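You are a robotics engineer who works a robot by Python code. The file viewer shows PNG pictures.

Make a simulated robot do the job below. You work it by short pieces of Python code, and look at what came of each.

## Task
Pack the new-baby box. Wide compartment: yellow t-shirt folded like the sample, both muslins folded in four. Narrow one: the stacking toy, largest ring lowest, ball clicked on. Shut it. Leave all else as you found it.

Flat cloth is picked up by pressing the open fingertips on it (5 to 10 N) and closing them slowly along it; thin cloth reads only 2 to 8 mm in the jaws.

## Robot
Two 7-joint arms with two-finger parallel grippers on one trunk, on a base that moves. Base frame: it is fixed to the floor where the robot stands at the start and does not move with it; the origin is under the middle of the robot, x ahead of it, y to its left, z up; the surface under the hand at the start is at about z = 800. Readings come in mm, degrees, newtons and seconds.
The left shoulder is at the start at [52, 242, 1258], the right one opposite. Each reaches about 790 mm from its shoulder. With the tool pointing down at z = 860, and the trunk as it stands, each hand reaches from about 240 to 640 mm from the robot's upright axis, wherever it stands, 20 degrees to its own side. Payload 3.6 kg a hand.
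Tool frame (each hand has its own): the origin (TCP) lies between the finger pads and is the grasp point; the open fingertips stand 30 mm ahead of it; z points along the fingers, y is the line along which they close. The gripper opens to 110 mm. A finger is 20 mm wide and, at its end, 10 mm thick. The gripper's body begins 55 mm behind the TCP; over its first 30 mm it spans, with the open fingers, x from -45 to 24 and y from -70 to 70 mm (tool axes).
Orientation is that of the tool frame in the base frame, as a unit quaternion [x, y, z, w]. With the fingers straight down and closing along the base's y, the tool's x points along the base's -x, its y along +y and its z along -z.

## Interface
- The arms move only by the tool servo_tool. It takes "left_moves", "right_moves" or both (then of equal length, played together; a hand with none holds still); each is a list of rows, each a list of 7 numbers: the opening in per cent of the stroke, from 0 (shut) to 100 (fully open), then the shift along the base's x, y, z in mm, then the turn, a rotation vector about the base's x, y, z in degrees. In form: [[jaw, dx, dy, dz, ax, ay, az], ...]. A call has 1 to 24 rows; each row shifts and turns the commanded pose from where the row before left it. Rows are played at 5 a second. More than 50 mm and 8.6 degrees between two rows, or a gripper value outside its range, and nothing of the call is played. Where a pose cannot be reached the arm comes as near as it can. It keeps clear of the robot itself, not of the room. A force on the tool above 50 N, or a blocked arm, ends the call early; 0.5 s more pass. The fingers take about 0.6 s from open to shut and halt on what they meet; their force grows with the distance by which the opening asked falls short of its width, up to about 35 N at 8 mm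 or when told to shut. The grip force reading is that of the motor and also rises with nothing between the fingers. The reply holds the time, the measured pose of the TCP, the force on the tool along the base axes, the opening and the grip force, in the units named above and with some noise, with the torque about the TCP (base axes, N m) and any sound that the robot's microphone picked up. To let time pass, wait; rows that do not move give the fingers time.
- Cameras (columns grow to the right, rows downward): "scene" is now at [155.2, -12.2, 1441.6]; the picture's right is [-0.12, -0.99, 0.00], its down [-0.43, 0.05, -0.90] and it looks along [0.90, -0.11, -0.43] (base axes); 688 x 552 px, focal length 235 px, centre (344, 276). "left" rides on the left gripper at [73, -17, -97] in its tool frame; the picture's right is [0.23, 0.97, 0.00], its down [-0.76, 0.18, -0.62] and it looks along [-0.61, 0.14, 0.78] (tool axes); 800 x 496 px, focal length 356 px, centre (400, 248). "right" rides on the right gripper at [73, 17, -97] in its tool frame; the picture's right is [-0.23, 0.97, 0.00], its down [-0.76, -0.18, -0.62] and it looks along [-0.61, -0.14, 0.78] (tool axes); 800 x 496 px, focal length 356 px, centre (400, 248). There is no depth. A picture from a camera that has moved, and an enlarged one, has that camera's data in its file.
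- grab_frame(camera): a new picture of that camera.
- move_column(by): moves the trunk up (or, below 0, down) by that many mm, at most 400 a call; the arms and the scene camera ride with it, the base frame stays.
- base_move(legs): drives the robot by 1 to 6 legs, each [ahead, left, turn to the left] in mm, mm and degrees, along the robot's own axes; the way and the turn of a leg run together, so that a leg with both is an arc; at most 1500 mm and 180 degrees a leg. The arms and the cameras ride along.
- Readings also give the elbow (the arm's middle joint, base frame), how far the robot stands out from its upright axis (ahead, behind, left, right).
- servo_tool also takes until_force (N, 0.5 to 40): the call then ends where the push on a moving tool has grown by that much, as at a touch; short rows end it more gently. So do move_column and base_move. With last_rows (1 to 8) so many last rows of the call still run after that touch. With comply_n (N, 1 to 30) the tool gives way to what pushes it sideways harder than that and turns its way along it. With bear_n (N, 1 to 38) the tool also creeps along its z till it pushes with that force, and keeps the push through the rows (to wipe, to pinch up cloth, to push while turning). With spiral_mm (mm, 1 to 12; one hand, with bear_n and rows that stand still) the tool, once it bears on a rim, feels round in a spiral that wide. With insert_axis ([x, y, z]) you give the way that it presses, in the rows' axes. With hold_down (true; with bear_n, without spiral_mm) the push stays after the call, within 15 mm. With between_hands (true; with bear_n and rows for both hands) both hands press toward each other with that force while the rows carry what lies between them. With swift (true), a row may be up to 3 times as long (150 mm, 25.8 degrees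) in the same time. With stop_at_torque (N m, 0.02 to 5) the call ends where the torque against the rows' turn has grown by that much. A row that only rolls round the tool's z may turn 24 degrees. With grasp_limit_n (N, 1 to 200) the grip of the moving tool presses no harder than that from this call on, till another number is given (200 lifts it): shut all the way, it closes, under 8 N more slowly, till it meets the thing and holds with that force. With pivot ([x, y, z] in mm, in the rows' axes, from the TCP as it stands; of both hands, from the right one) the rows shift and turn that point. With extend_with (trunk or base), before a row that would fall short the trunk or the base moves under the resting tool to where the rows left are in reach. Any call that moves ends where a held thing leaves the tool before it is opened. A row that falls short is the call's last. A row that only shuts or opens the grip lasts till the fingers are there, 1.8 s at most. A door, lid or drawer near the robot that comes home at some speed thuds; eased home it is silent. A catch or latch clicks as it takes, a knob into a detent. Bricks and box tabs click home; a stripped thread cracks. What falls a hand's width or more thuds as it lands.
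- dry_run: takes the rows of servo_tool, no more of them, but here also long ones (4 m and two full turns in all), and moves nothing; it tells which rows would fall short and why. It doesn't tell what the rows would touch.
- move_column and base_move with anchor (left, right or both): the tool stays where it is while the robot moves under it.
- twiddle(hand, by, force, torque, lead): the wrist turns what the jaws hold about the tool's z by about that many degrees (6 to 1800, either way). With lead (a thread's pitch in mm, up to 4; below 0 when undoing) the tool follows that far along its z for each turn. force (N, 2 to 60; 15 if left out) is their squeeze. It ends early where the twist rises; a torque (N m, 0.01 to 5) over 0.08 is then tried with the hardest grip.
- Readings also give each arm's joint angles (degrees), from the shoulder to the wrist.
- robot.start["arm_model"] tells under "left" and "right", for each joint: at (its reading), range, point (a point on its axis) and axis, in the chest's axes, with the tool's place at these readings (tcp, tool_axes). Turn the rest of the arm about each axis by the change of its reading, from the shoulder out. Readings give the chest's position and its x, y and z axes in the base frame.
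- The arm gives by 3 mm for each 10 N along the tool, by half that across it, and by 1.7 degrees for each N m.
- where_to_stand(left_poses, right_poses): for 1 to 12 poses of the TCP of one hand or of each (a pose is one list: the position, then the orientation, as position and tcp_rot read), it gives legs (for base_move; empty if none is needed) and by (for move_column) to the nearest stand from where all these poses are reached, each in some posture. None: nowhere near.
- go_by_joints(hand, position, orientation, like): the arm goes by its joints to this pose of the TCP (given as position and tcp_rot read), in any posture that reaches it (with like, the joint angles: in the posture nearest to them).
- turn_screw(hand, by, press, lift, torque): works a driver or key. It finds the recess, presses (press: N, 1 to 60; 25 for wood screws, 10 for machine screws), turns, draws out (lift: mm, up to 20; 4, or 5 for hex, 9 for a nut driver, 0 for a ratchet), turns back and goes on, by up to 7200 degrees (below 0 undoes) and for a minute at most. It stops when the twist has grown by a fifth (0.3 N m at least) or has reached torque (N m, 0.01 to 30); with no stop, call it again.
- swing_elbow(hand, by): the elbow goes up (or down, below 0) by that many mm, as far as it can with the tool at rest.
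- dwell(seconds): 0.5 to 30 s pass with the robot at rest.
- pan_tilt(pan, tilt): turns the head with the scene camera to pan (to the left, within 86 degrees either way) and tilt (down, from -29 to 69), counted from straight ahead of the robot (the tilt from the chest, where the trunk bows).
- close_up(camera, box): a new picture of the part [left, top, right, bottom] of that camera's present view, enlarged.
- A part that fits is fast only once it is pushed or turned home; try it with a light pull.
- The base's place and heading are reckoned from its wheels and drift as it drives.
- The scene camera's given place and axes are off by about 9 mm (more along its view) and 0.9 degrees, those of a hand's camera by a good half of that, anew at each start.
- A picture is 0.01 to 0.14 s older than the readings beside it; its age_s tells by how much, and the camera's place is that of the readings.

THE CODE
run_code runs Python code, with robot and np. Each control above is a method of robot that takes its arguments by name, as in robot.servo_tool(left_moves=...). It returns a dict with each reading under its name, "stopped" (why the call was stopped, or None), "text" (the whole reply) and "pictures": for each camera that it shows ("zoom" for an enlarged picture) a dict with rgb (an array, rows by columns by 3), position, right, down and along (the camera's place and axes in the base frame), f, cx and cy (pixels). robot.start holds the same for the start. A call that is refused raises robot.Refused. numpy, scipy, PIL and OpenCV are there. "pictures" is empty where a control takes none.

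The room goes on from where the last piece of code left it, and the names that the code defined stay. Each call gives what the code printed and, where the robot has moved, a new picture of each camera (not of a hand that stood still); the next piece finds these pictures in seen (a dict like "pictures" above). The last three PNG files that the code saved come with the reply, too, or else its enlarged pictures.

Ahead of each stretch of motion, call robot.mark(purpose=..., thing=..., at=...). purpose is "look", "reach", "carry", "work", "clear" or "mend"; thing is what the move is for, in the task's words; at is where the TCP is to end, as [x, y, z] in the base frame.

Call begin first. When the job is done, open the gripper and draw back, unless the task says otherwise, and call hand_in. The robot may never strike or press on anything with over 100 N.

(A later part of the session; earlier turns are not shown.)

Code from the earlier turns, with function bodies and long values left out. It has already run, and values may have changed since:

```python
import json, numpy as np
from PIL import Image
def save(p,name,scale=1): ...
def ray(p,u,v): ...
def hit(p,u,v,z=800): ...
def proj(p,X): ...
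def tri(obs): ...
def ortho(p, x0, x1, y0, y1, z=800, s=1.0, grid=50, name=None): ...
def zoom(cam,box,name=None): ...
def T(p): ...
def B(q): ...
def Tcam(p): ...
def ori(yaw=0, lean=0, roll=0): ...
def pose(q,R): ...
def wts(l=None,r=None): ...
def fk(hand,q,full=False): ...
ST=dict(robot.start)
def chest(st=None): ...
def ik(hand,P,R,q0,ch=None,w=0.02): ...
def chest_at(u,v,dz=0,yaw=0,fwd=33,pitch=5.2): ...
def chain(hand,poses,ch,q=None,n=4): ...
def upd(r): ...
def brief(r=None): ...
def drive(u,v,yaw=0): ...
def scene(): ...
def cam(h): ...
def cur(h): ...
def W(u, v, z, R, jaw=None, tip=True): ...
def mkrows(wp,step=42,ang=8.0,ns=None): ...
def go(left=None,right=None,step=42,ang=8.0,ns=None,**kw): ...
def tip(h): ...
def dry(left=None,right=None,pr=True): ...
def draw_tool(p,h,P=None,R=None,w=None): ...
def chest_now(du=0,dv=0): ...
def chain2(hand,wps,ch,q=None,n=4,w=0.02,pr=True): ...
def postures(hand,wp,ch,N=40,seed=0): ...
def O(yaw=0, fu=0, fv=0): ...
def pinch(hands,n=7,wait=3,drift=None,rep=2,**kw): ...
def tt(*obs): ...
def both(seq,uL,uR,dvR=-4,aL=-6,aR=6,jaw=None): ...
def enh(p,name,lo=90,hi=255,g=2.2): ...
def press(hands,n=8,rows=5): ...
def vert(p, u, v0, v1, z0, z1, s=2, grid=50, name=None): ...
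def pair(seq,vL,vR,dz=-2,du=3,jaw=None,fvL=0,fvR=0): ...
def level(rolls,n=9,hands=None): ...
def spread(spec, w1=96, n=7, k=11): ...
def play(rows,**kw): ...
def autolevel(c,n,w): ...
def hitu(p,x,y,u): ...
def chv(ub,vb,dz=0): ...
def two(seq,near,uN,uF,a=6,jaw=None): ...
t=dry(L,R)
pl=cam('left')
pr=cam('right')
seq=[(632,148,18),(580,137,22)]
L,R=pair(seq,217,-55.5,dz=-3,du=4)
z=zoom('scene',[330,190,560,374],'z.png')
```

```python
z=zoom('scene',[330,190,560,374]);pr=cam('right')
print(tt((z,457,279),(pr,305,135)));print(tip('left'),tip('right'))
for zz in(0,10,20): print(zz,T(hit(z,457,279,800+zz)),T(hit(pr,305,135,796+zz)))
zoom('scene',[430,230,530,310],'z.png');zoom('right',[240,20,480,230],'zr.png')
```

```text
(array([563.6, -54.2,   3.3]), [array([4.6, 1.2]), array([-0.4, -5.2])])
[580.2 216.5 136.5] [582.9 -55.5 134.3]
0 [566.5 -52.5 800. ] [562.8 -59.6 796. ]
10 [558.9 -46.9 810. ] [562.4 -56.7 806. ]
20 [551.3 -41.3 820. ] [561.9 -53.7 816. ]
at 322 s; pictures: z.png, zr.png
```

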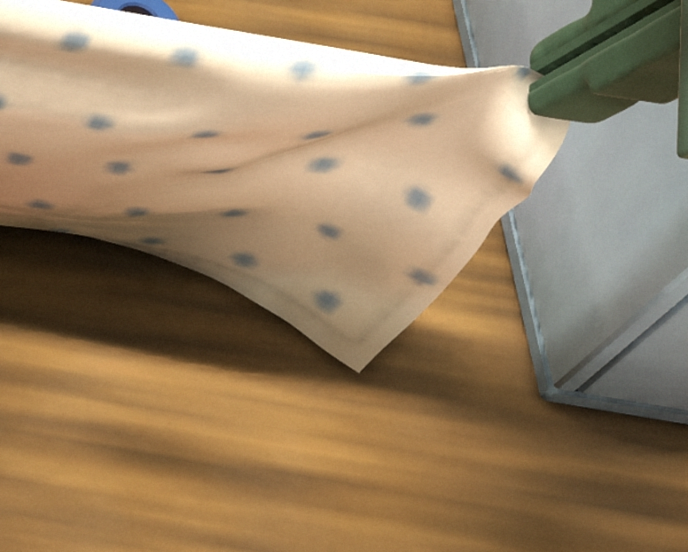

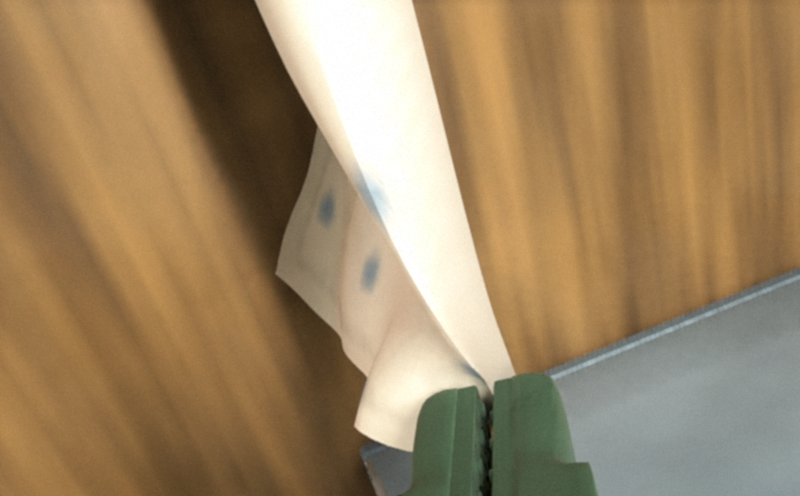

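```python
seq=[(560,132,22),(520,125,22)]
L,R=pair(seq,217,-55.5,dz=-4,du=4)
r=go(L,R,step=16)
z=zoom('scene',[330,200,560,384],'z.png')
```

```text
at 323 s; pictures: scene, right, left, z.png
```

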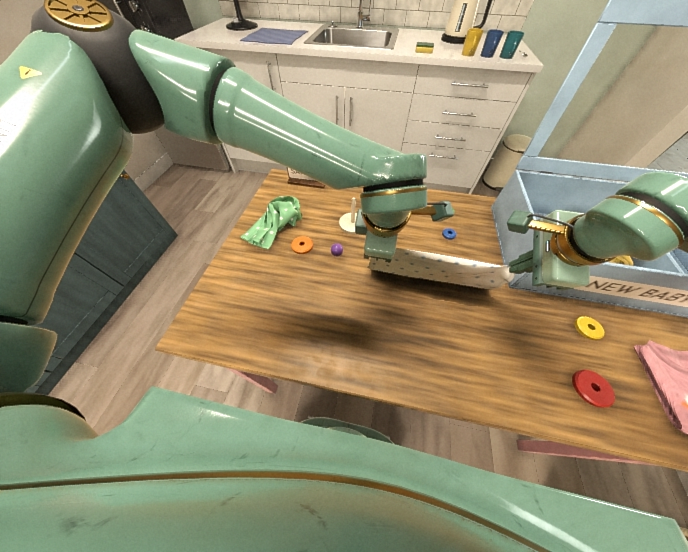

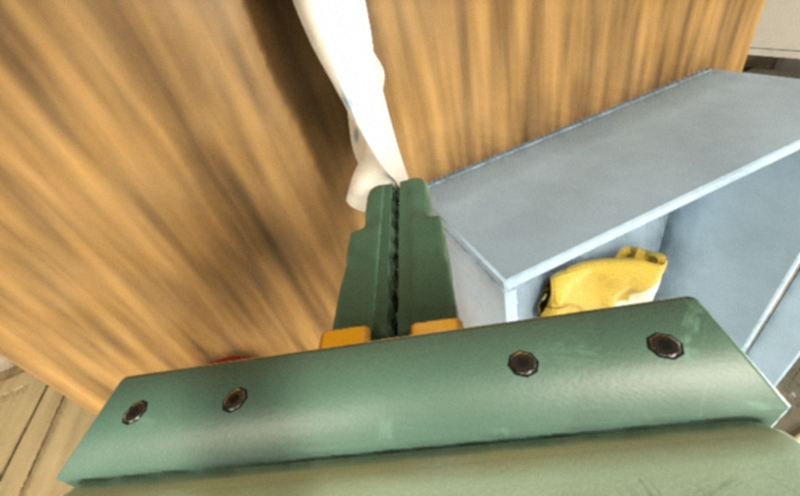

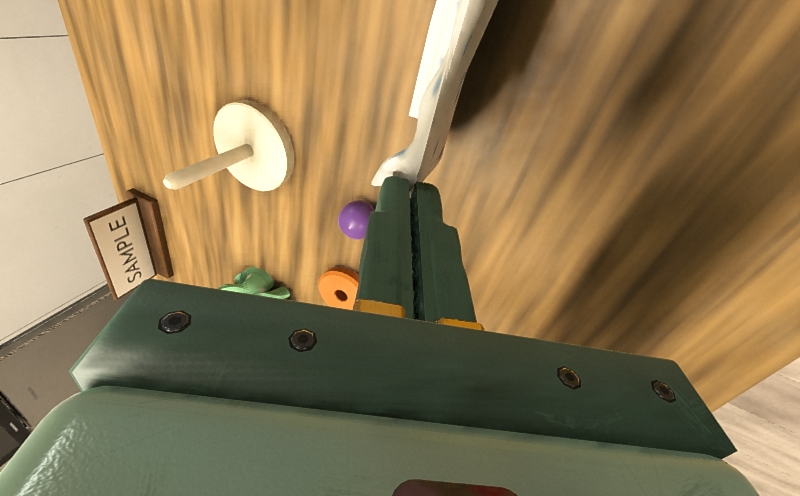

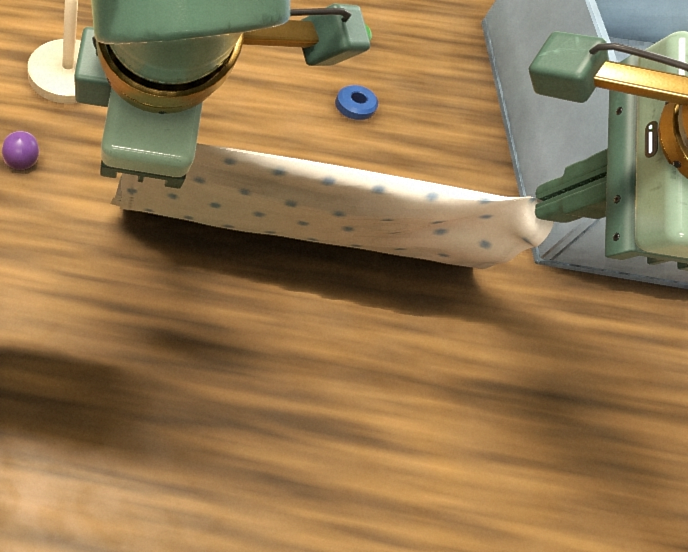

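```python
for lean in(22,20,18,15):
    seq=[(498,112,22),(466,80,max(lean,20)),(436,44,lean),(416,15,lean)]
    L,R=pair(seq,217,-55.5,dz=-3,du=4)
    t=dry(L,R)
    if 'every row' in t: break
print(lean)
if 'every row' in t:
    r=go(L,R,step=20)
    brief()
    p=scene();ortho(Tcam(p),340,680,-150,320,z=803,s=2,name='o.png')
```

```text
every row is in reach
22
left T [405.3 217.4 842.9] z [ 0.37 -0.01 -0.93] x [-0.   -1.    0.01] w 1.6 gf 35.2 F [-0.3, -1.2, -0.6] q [ 101    8 -120  120 -151   89    7]
right T [409.1 -54.2 840.5] z [ 0.37 -0.01 -0.93] x [ 0.    1.   -0.01] w 1.6 gf 35.1 F [-0.7, 0.8, 1.4] q [ 102   62 -128  138 -163   76  -20]
t 325.6 stopped: None base [ 22.9 203.4] 13.2 chest [  87.9  205.7 1161.6] pitch 9.9
at 326 s; pictures: scene, right, left, o.png
```

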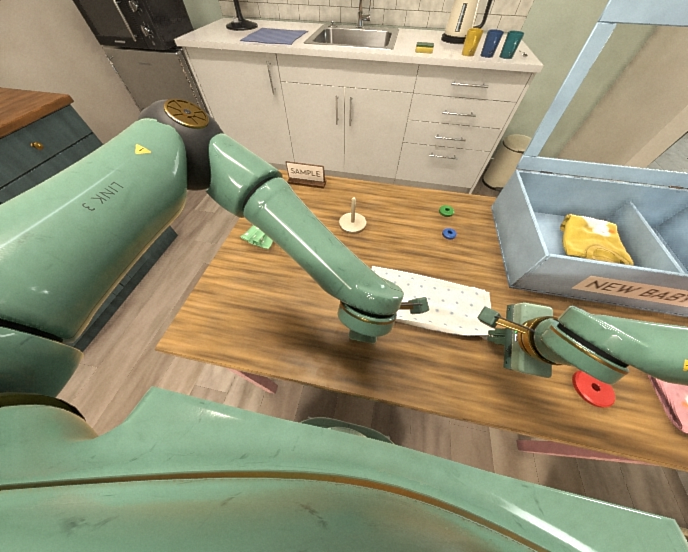

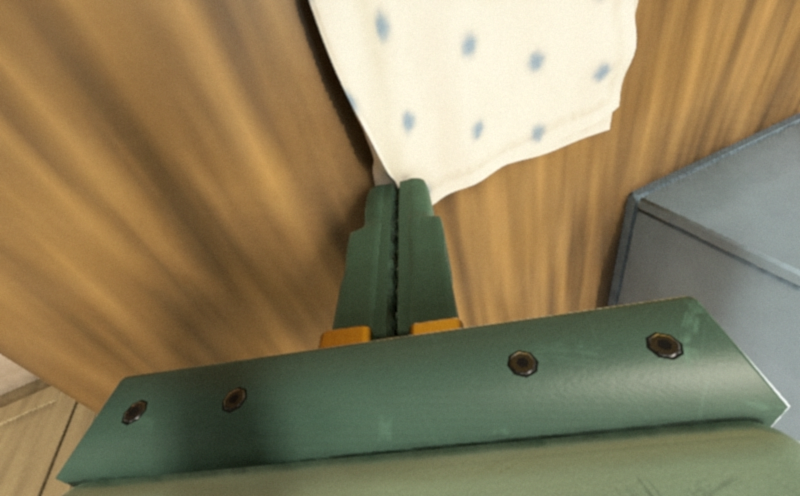

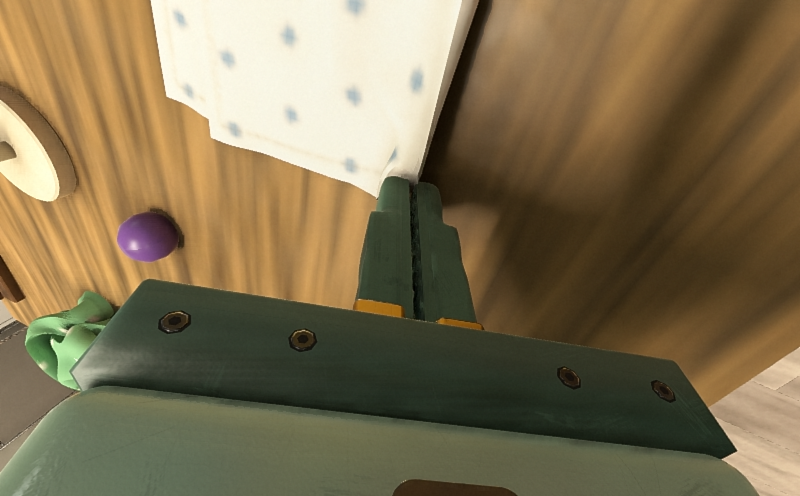

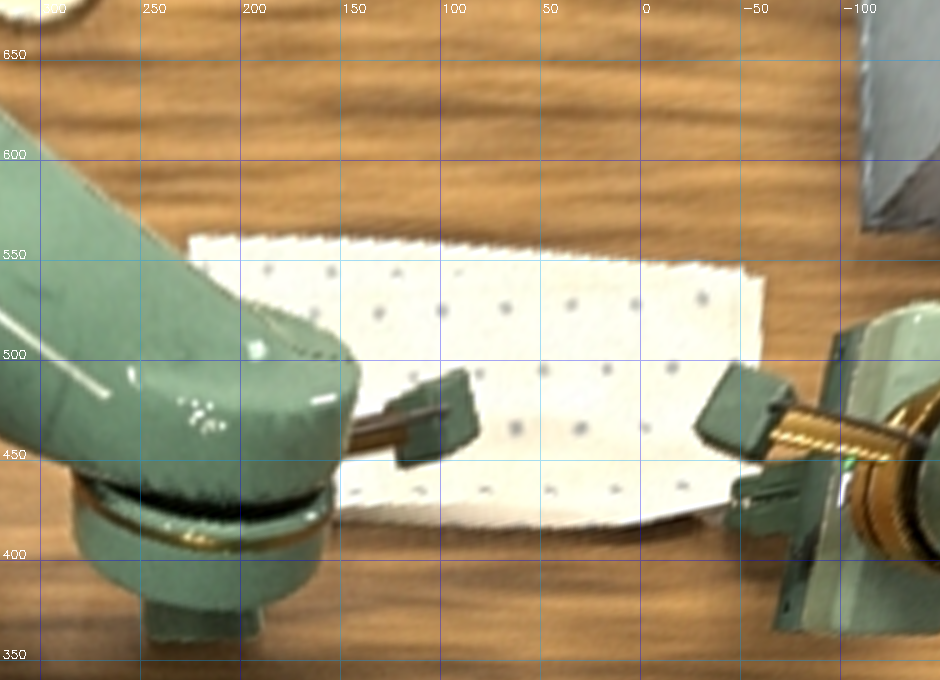

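```python
L=[W(413,217,19,O(90,22),18),W(408,217,34,O(90,18),36),W(405,205,75,O(45,6),36)]
R=[W(417,-55,17,O(-90,22),18),W(412,-55,32,O(-90,18),36),W(510,-40,75,O(-135,-2),36)]
t=dry(L,R)
if 'every row' in t:
    robot.mark(purpose='reach',thing='white muslin: middle of the half-folded strip',at=[float(x) for x in B([425,84,834])])
    r=go(L,R,step=[12,14,30])
    brief()
    p=scene();ortho(Tcam(p),340,680,-150,320,z=803,s=2,name='o.png')
    z=zoom('scene',[355,250,505,370]);enh(z,'z.png',lo=100,g=2.5)
```

```text
every row is in reach
left T [401.9 204.7 904.4] z [ 0.11  0.   -0.99] x [-0.71 -0.7  -0.08] w 35.9 gf 0.0 F [-0.1, 0.0, -0.7] q [ 112    8 -114  115 -117   79  -51]
right T [510.6 -40.9 905. ] z [-0.03  0.   -1.  ] x [ 0.71  0.71 -0.02] w 35.9 gf 0.0 F [0.0, -0.7, -0.3] q [ 106   48 -110  104 -114   90  -17]
t 328.2 stopped: None base [ 22.9 203.4] 13.2 chest [  88.   205.6 1161.6] pitch 9.9
at 328 s; pictures: scene, right, left, o.png, z.png
```

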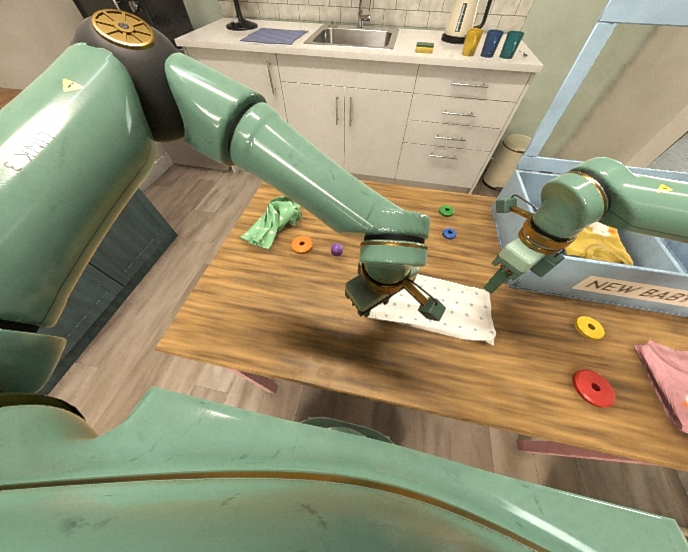

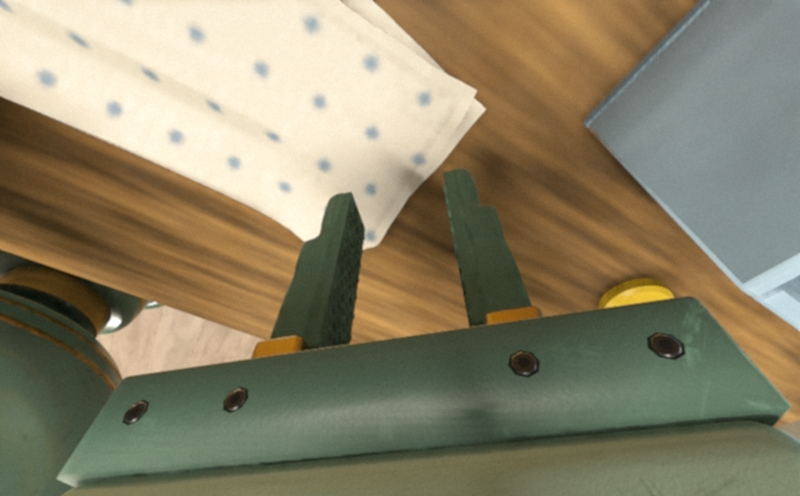

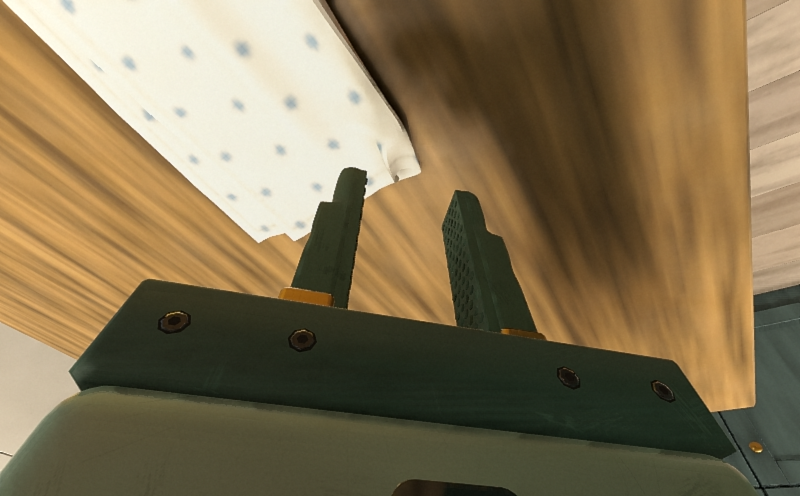

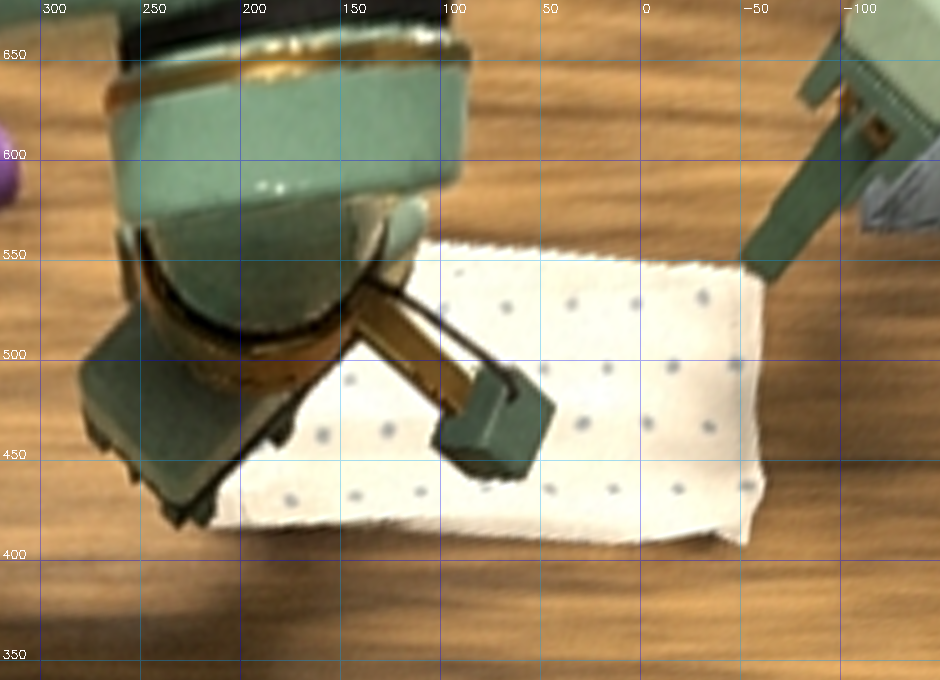

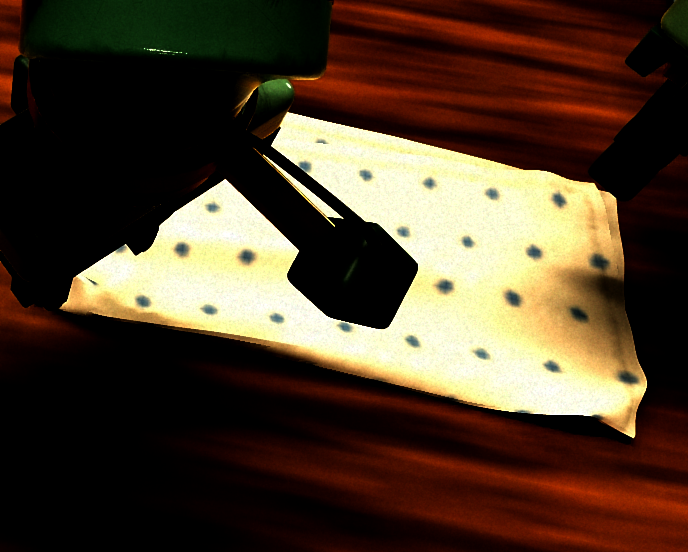

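```python
L=[W(415,160,62,O(0,5),36),W(428,84,24,O(0,5),36)]
R=[W(552,10,62,O(180,-5),36),W(548,78,21,O(180,-5),36)]
t=dry(L,R)
if 'every row' in t:
    r=go(L,R,step=30)
    brief()
    pl=cam('left');pr=cam('right')
    a=ortho(Tcam(pl),380,600,-80,240,z=803,s=2.5,grid=20);b=ortho(Tcam(pr),380,600,-80,240,z=799,s=2.5,grid=20)
    Image.fromarray(np.hstack([a,b])).save('h.png')
```

```text
every row is in reach
left T [425.4  84.1 853.8] z [ 0.09  0.   -1.  ] x [-1.   -0.01 -0.09] w 35.9 gf 0.1 F [-0.4, 0.0, -0.9] q [ 106  -15 -117   84 -107   74 -102]
right T [550.9  77.9 850.6] z [-0.09  0.   -1.  ] x [ 1.    0.   -0.09] w 35.9 gf 0.0 F [-0.1, -0.8, 0.0] q [  94   25 -103   82 -116   91   30]
t 330.5 stopped: None base [ 22.9 203.4] 13.2 chest [  88.2  205.7 1161.6] pitch 9.9
at 330 s; pictures: scene, right, left, h.png
```

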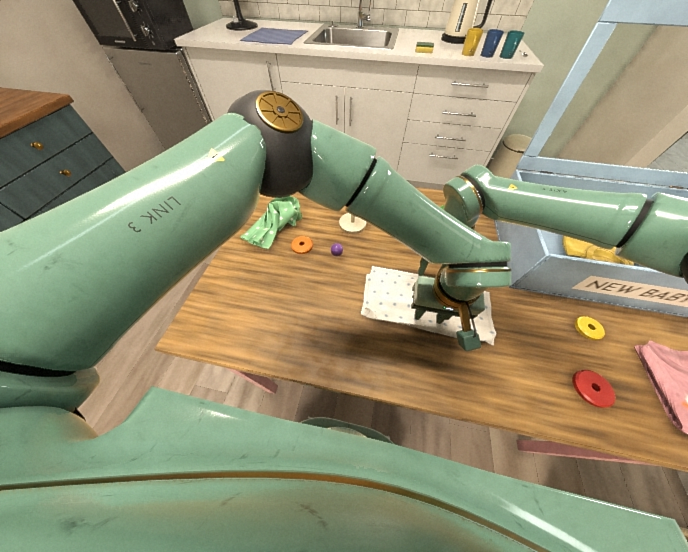

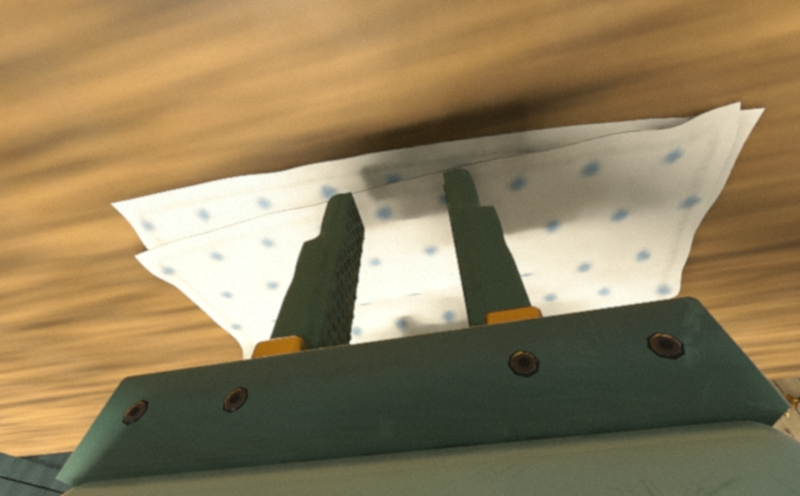

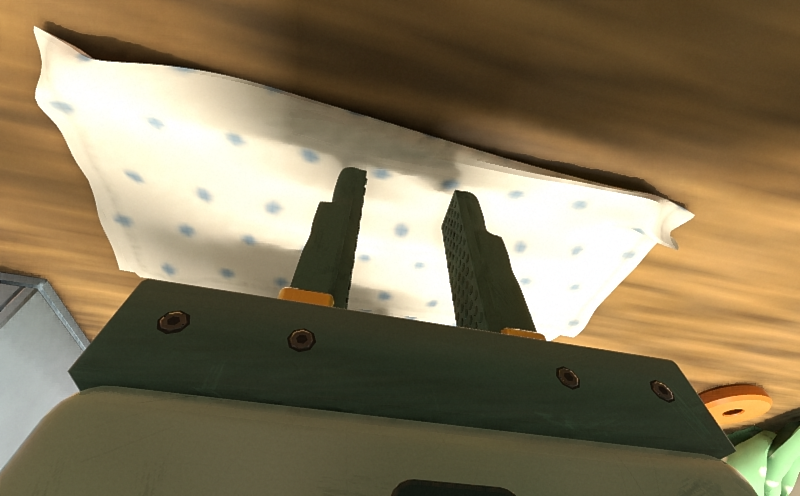

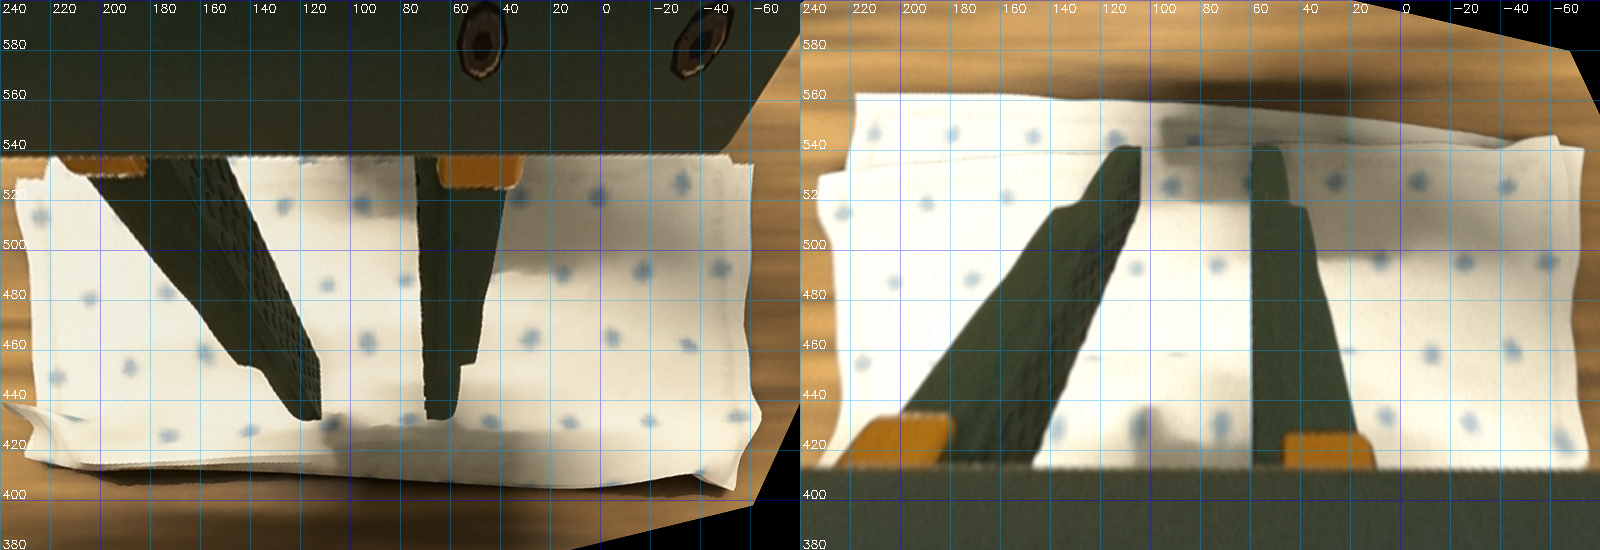

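```python
L=[W(425,85,6,O(0,5,0.0),36)];R=[W(545,77,2,O(180,-5),36)]
r=go(L,R,step=10)
c=press(['left','right'],9,rows=6)
```

```text
left F tool [-1.3  1.3 -9.4] centre of pressure x,y (mm) 17.7 -1.1 tip [425.8  84.5   2.9]
right F tool [ 0.6  1.  -7.8] centre of pressure x,y (mm) 6.5 3.4 tip [544.8  76.9  -1.6]
at 333 s; pictures: scene, right, left
```

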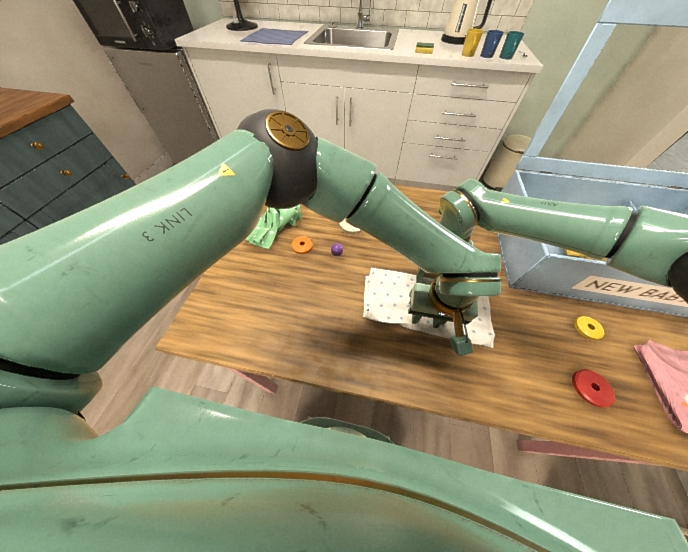

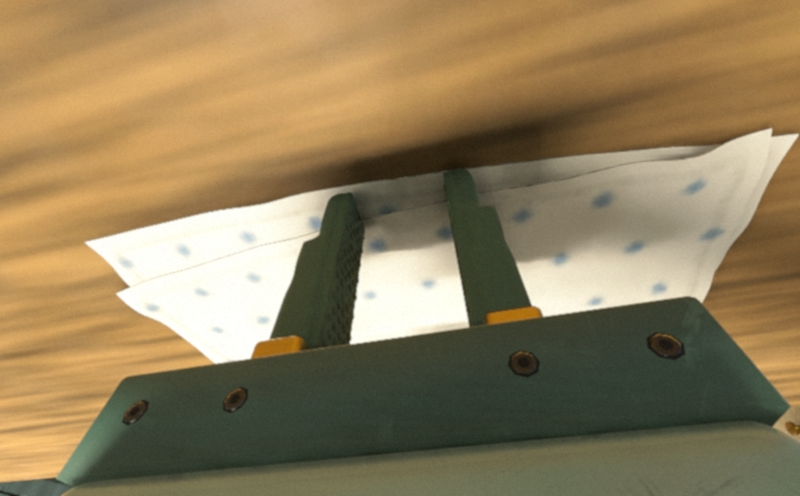

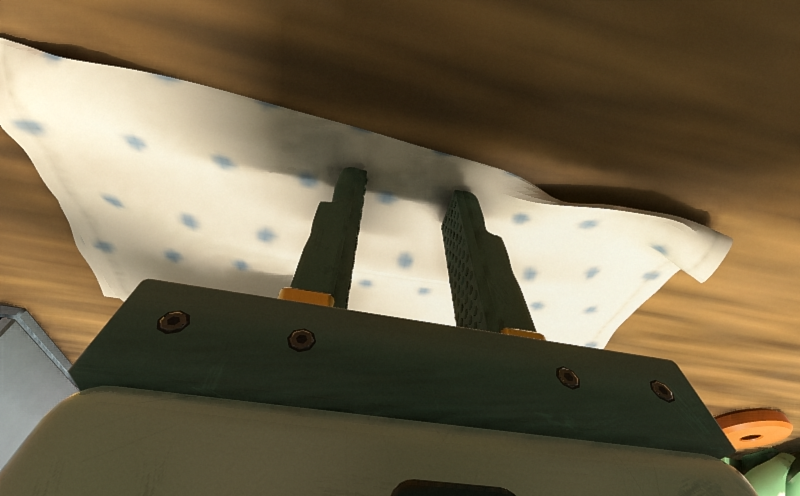

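```python
robot.mark(purpose='work',thing='white muslin: pinch for the second fold',at=[float(x) for x in cur('left')[0]])
r=pinch(['left','right'],n=10,wait=1)
if r['stopped'] and ST['left_gripper_width']>6: r=pinch(['left','right'],n=10,wait=4)
brief();print(tip('left'),tip('right'))
```

```text
left T [422.6  84.2 832.8] z [ 0.09 -0.   -1.  ] x [-1.    0.01 -0.09] w 2.0 gf 31.7 F [0.4, 0.4, 9.1] q [ 103  -15 -119   83 -108   72 -101]
right T [546.7  77.3 828.2] z [-0.08 -0.   -1.  ] x [ 1.   -0.   -0.08] w 1.6 gf 35.2 F [-1.6, -0.7, 9.4] q [  92   25 -104   82 -117   89   32]
t 338.3 stopped: None base [ 22.9 203.4] 13.2 chest [  86.8  205.9 1161.6] pitch 9.8
[425.4  84.1   2.9] [544.3  77.3  -1.7]
at 338 s; pictures: scene, right, left
```

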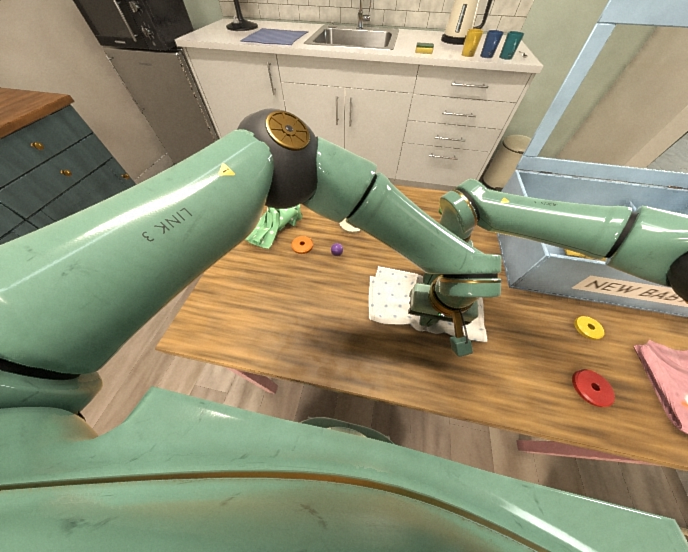

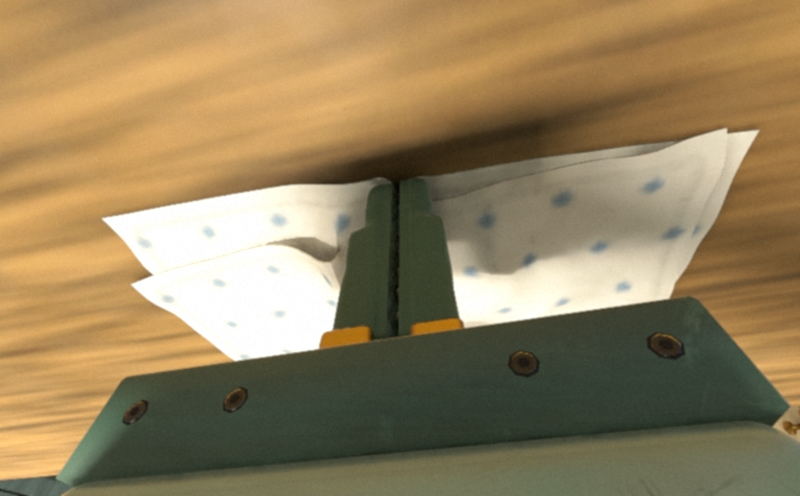

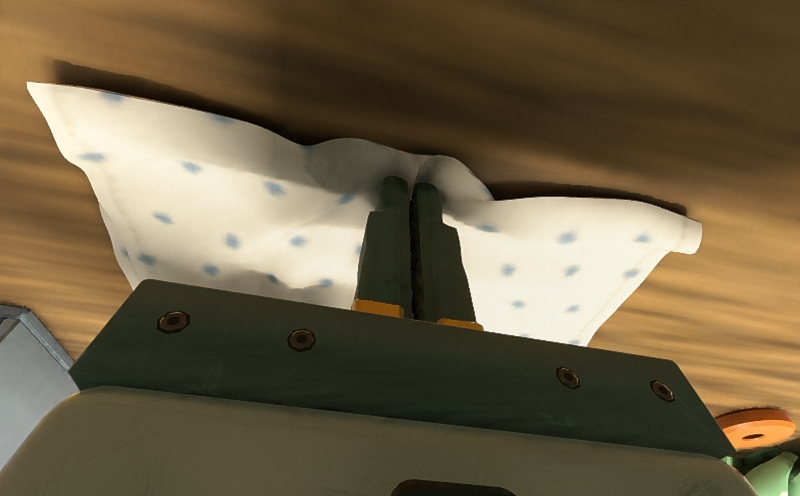

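```python
L=[W(425,84,30,O(0,5)),W(428,84,200,O(0,5))];R=[W(545,78,26,O(180,-5)),W(551,78,196,O(180,-5))]
t=dry(L,R)
if 'every row' in t:
    robot.mark(purpose='work',thing='white muslin: fold in four',at=[float(x) for x in L[-1][0]])
    r=go(L,R,step=[14,24])
    brief()
    z=zoom('scene',[370,190,570,350],'z.png')
```

```text
every row is in reach
left T [ 426.3   84.4 1024.4] z [ 0.08 -0.   -1.  ] x [-1.   -0.   -0.08] w 2.0 gf 31.2 F [-0.2, -0.1, -1.1] q [ 125  -10 -104   87  -94   88 -114]
right T [ 553.5   77.8 1020.5] z [-0.09  0.   -1.  ] x [ 1.   -0.01 -0.09] w 1.6 gf 35.0 F [-0.2, -0.4, -0.5] q [ 113   26 -100   86 -108  109   23]
t 341.4 stopped: None base [ 22.9 203.4] 13.2 chest [  88.3  205.7 1161.8] pitch 9.9
at 342 s; pictures: scene, right, left, z.png
```

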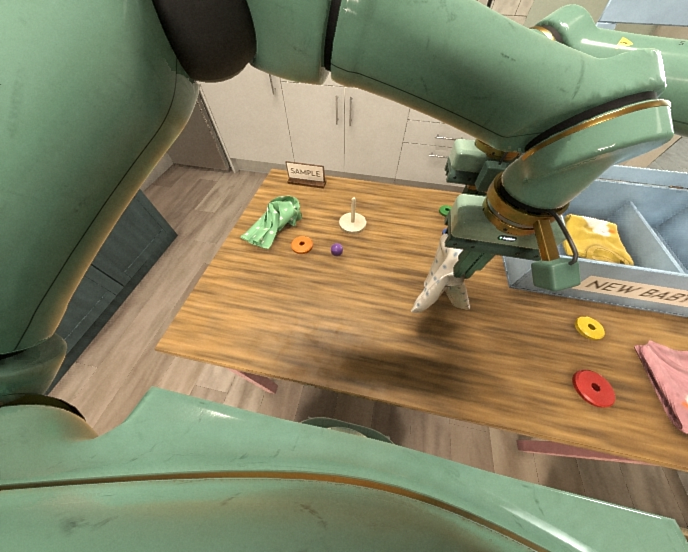

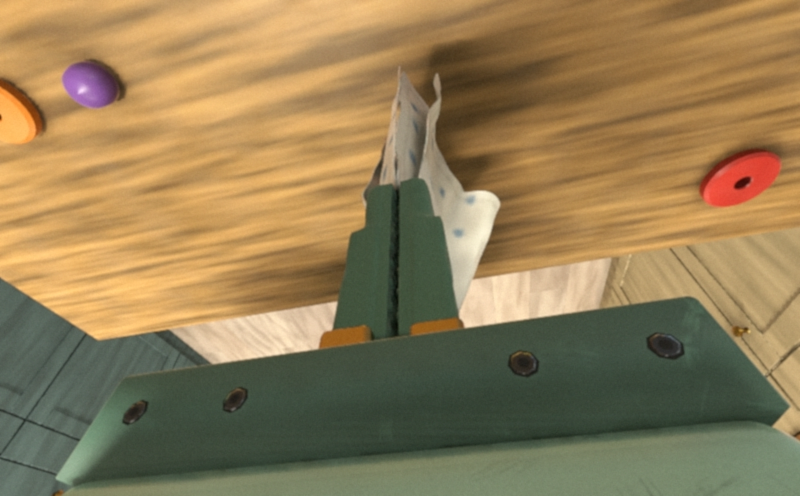

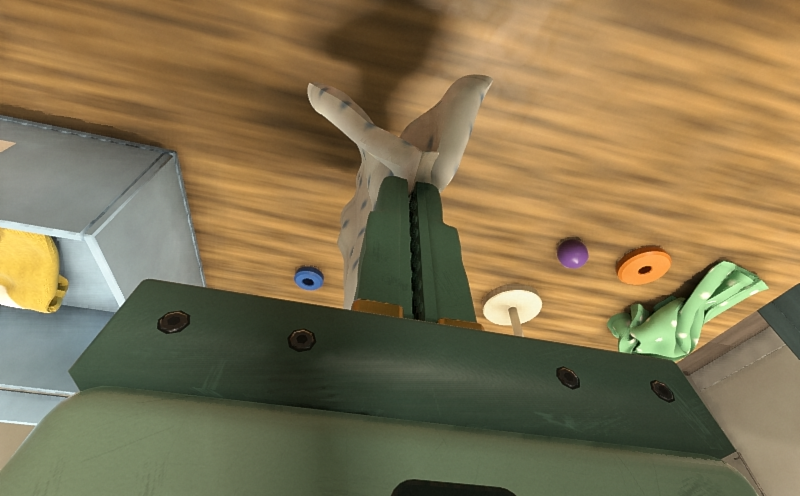

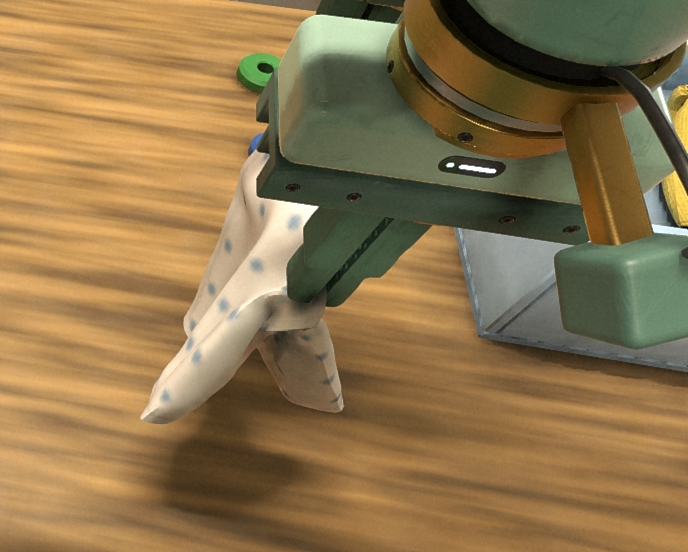

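```python
z=zoom('scene',[370,190,570,350]);pl=cam('left');pr=cam('right')
print(tt((z,342,411),(pl,309,84)),tt((z,141,418),(pl,491,78)))
print(tip('left'),tip('right'))
for zz in(45,55):print(T(hit(pr,400,68,800+zz)),T(hit(pr,437,73,800+zz)),T(hit(pr,499,200,800+zz)))
def two(seq,uN,uF,a=5,jaw=None,dv=-6,dz=-4):
    return [W(uN,v,z,O(0,a,f),jaw) for v,z,f in seq],[W(uF,v+dv,z+dz,O(180,-a,f),jaw) for v,z,f in seq]
seq=[(-40,200,0),(-150,180,0),(-205,120,0),(-245,70,0),(-285,40,0)]
for base in[(160,-130),(160,-170),(175,-150)]:
    print(base)
    L,R=two(seq,630,753)
    chain2('left',L,chv(*base));chain2('right',R,chv(*base))
```

```text
(array([437.3,  24.9,  79.8]), [array([0.3, 0.5]), array([0.2, 0.5])]) (array([407.5, 135.3,  82.1]), [array([0.8, 2.4]), array([0.3, 2.4])])
[428.8  84.3 194.5] [550.8  77.8 190.6]
[555.2  73.7 845. ] [545.8  49.2 845. ] [423.2  11.5 845. ]
[558.2  73.2 855. ] [549.1  49.6 855. ] [431.2  13.4 855. ]
(160, -130)
left [ 627.  -40. 1030.] [ 129   25 -113  108  -97   86 -129] err 0 0 elbow [ 508.  221. 1291.]
left [ 627. -150. 1010.] [ 123    6 -110   94  -97   85 -123] err 0 0 elbow [ 536.  119. 1274.]
left [ 627. -205.  950.] [ 115   -4 -112   84  -99   81 -120] err 0 0 elbow [ 545.   61. 1231.]
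left [ 627. -245.  900.] [ 108  -13 -115   73 -101   79 -119] err 0 0 elbow [ 541.   17. 1191.]
left [ 627. -285.  870.] [ 100  -21 -114   59 -105   82 -124] err 0 0 elbow [ 526.  -24. 1151.]
right [ 756.  -46. 1026.] [ 106  -21  -90   21 -121  116    4] err 10 4 elbow [ 522. -232. 1190.]
right [ 756. -156. 1006.] [ 104    1  -92   48 -121  117    8] err 0 0 elbow [ 554. -345. 1183.]
right [ 756. -211.  946.] [  98   11  -91   58 -123  111   11] err 0 0 elbow [ 554. -400. 1148.]
right [ 756. -251.  896.] [  93   16  -92   60 -124  105   11] err 0 0 elbow [ 547. -430. 1120.]
right [ 756. -291.  866.] [  89   21  -92   61 -124  102    9] err 0 0 elbow [ 539. -455. 1104.]
(160, -170)
left [ 627.  -40. 1030.] [ 130   32 -116  111  -98   86 -133] err 0 0 elbow [ 492.  214. 1290.]
left [ 627. -150. 1010.] [ 124   13 -111  100  -98   84 -124] err 0 0 elbow [ 531.  117. 1278.]
left [ 627. -205.  950.] [ 116    3 -113   91 -101   80 -118] err 0 0 elbow [ 548.   60. 1237.]
left [ 627. -245.  900.] [ 109   -6 -115   82 -103   77 -117] err 0 0 elbow [ 550.   16. 1199.]
left [ 627. -285.  870.] [ 104  -14 -116   71 -103   77 -119] err 0 0 elbow [ 541.  -27. 1170.]
right [ 756.  -46. 1026.] [ 106  -21  -90   27 -117  109   13] err 22 8 elbow [ 522. -272. 1190.]
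right [ 756. -156. 1006.] [ 105   -9  -95   36 -117  116    6] err 0 0 elbow [ 546. -336. 1186.]
right [ 756. -211.  946.] [  99    4  -94   51 -119  109   12] err 0 0 elbow [ 555. -402. 1154.]
right [ 756. -251.  896.] [  94   10  -95   56 -120  103   13] err 0 0 elbow [ 553. -435. 1126.]
right [ 756. -291.  866.] [  91   15  -95   58 -121  100   12] err 0 0 elbow [ 547. -464. 1110.]
(175, -150)
left [ 627.  -40. 1030.] [ 130   29 -114  113  -98   85 -128] err 0 0 elbow [ 513.  222. 1292.]
left [ 627. -150. 1010.] [ 124   10 -110  100  -98   84 -120] err 0 0 elbow [ 548.  121. 1279.]
left [ 627. -205.  950.] [ 116   -1 -112   91 -101   80 -116] err 0 0 elbow [ 561.   63. 1237.]
left [ 627. -245.  900.] [ 109   -9 -115   81 -103   78 -114] err 0 0 elbow [ 561.   18. 1198.]
left [ 627. -285.  870.] [ 104  -17 -116   69 -103   78 -117] err 0 0 elbow [ 550.  -24. 1168.]
right [ 756.  -46. 1026.] [ 106  -21  -90   26 -120  115    9] err 11 4 elbow [ 537. -252. 1191.]
right [ 756. -156. 1006.] [ 105    0  -92   51 -120  116   12] err 0 0 elbow [ 568. -361. 1184.]
right [ 756. -211.  946.] [  98   10  -92   62 -122  110   16] err 0 0 elbow [ 569. -417. 1149.]
right [ 756. -251.  896.] [  93   16  -92   65 -124  105   16] err 0 0 elbow [ 563. -447. 1121.]
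right [ 756. -291.  866.] [  90   21  -93   66 -124  101   14] err 0 0 elbow [ 554. -474. 1105.]
at 342 s; pictures: 444_zoom.png
```

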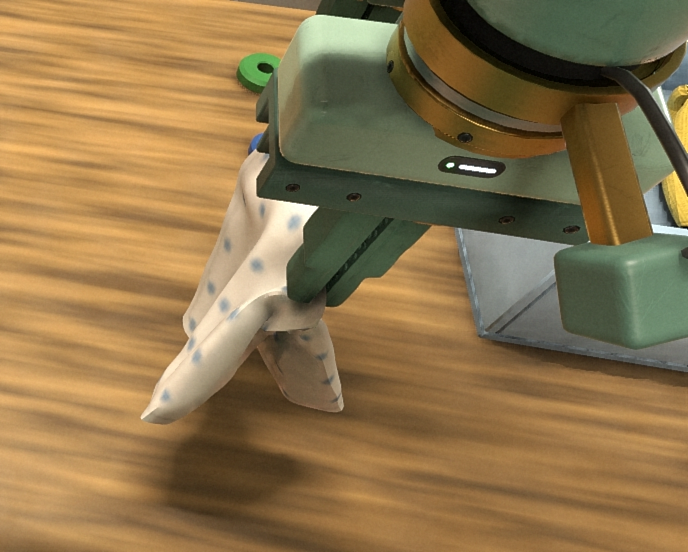

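```python
p=scene()
for xy in[(245,375),(277,392),(520,440),(522,452),(600,460),(640,462)]:
    print(xy,[T(hit(p,*xy,zz)).round() for zz in(0,300,600)])
L,R=two([(-150,180,0),(-285,35,0)],622,744)
ps=lambda w:[[float(x) for x in P]+[float(x) for x in Rr.as_quat()] for P,Rr,_ in w]
o=wts(ps(L),ps(R))
zoom('scene',[200,330,688,552],'z.png')
```

```text
(245, 375) [array([335., 774.,   0.]), array([302., 646., 300.]), array([269., 518., 600.])]
(277, 392) [array([293., 584.,   0.]), array([270., 500., 300.]), array([246., 415., 600.])]
(520, 440) [array([ 332., -561.,   -0.]), array([ 299., -379.,  300.]), array([ 267., -198.,  600.])]
(522, 452) [array([ 287., -560.,    0.]), array([ 265., -379.,  300.]), array([ 243., -197.,  600.])]
(600, 460) [array([ 327., -886.,    0.]), array([ 296., -629.,  300.]), array([ 264., -372.,  600.])]
(640, 462) [array([  355., -1053.,     0.]), array([ 317., -757.,  300.]), array([ 279., -461.,  600.])]
legs: [[150.0, -450.0, 0.0], [0.0, 0.0, 15.0]]
by: 0.0
at 342 s; pictures: scene, z.png
```

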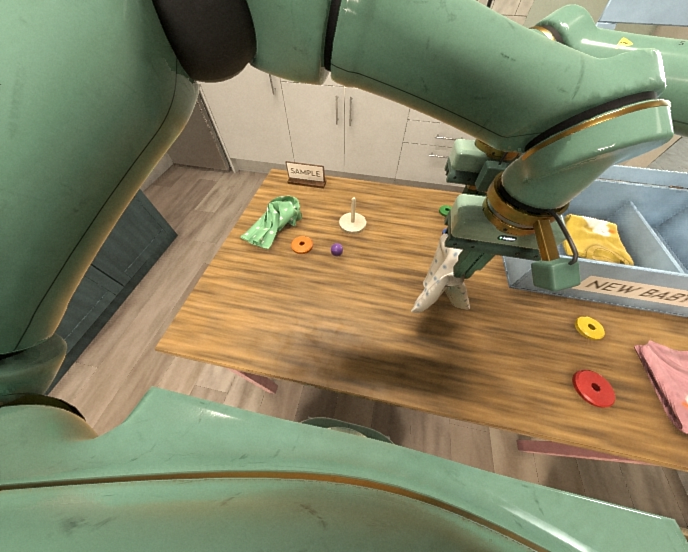

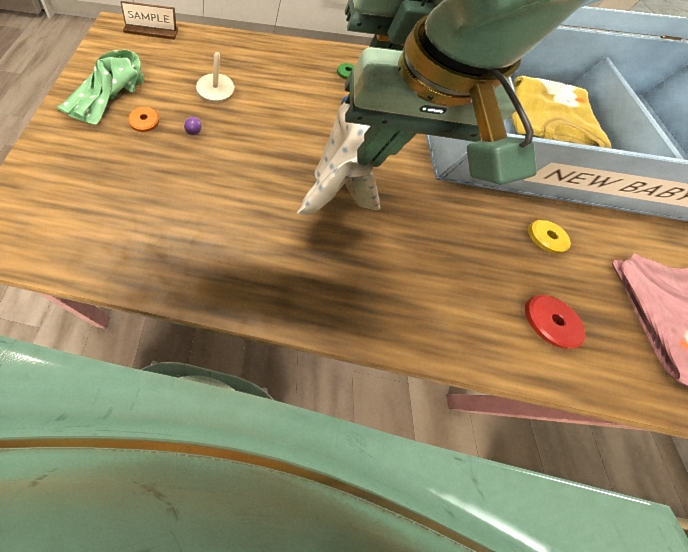

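```python
L,R=two([(130,200,0)],480,602)
t=dry(L,R)
if 'every row' in t:
    robot.mark(purpose='carry',thing='white muslin folded in four',at=[float(x) for x in B([622,-285,865])])
    r=go(L,R,step=25)
    r=upd(robot.base_move(legs=[[142,-160,0]]));print(r['text'][-200:] if r['stopped'] else '')
    brief();print(tip('left'),tip('right'))
    pl=cam('left');pr=cam('right')
```

```text
every row is in reach

left T [ 619.1  -32.3 1029.9] z [ 0.09  0.01 -1.  ] x [-1.    0.   -0.09] w 2.0 gf 31.5 F [-0.1, 0.2, -0.9] q [ 125   -3 -107   86  -94   89 -123]
right T [ 746.9  -38.4 1026.6] z [-0.09  0.   -1.  ] x [ 1.    0.   -0.09] w 1.6 gf 35.2 F [-0.1, -0.5, -0.6] q [ 112   12 -102   63 -107  111   13]
t 346.2 stopped: None base [169.8  45.8] 12.5 chest [ 231.2   44.5 1161.6] pitch 9.9
[621.8 -32.1 200. ] [744.3 -38.4 196.7]
at 347 s; pictures: scene, right, left
```

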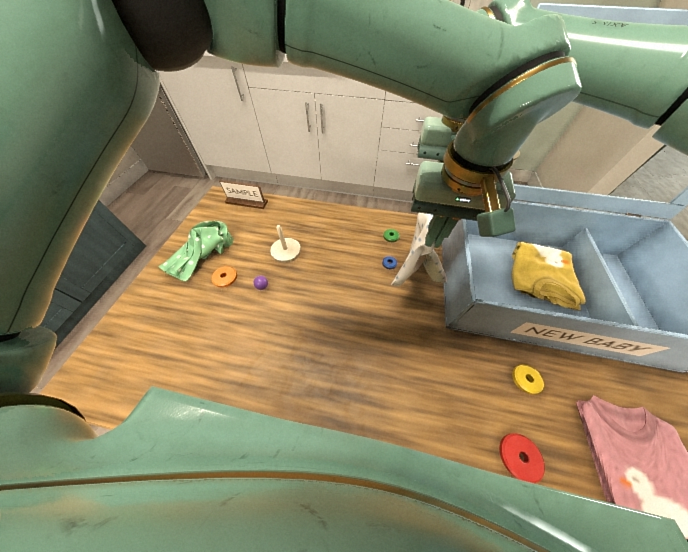

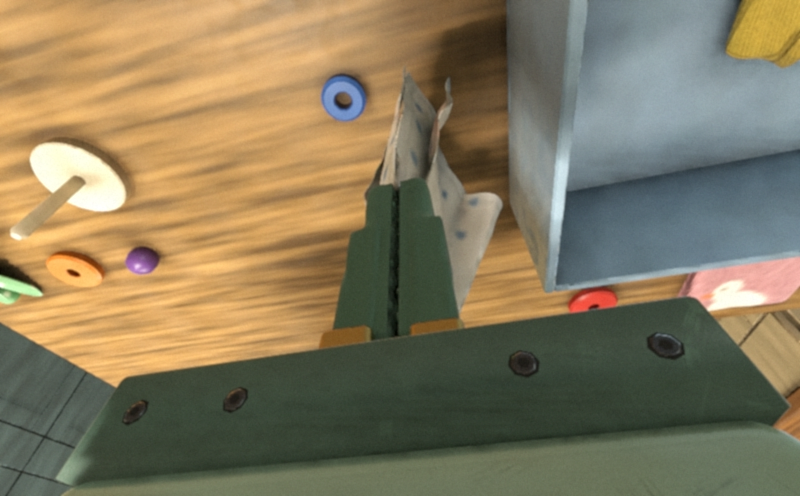

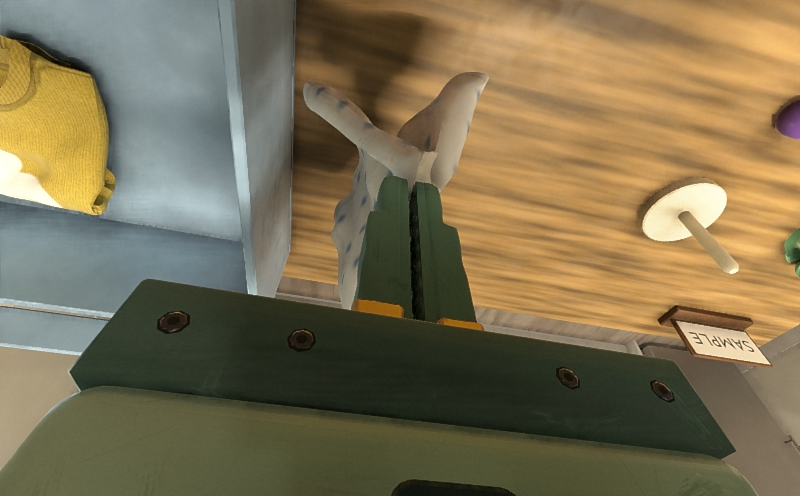

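```python
p=scene()
a=ortho(Tcam(pl),520,920,-400,0,z=923,s=1.5,grid=20);b=ortho(Tcam(pr),520,920,-400,0,z=920,s=1.5,grid=20);c_=ortho(Tcam(p),520,920,-400,0,z=923,s=1.5,grid=20)
Image.fromarray(np.hstack([a,b,c_])).save('h.png')
a=ortho(Tcam(pl),520,920,-400,0,z=808,s=1.5,grid=20);b=ortho(Tcam(pr),520,920,-400,0,z=805,s=1.5,grid=20);c_=ortho(Tcam(p),520,920,-400,0,z=808,s=1.5,grid=20)
Image.fromarray(np.hstack([a,b,c_])).save('h2.png')
```

```text
at 348 s; pictures: h.png, h2.png
```

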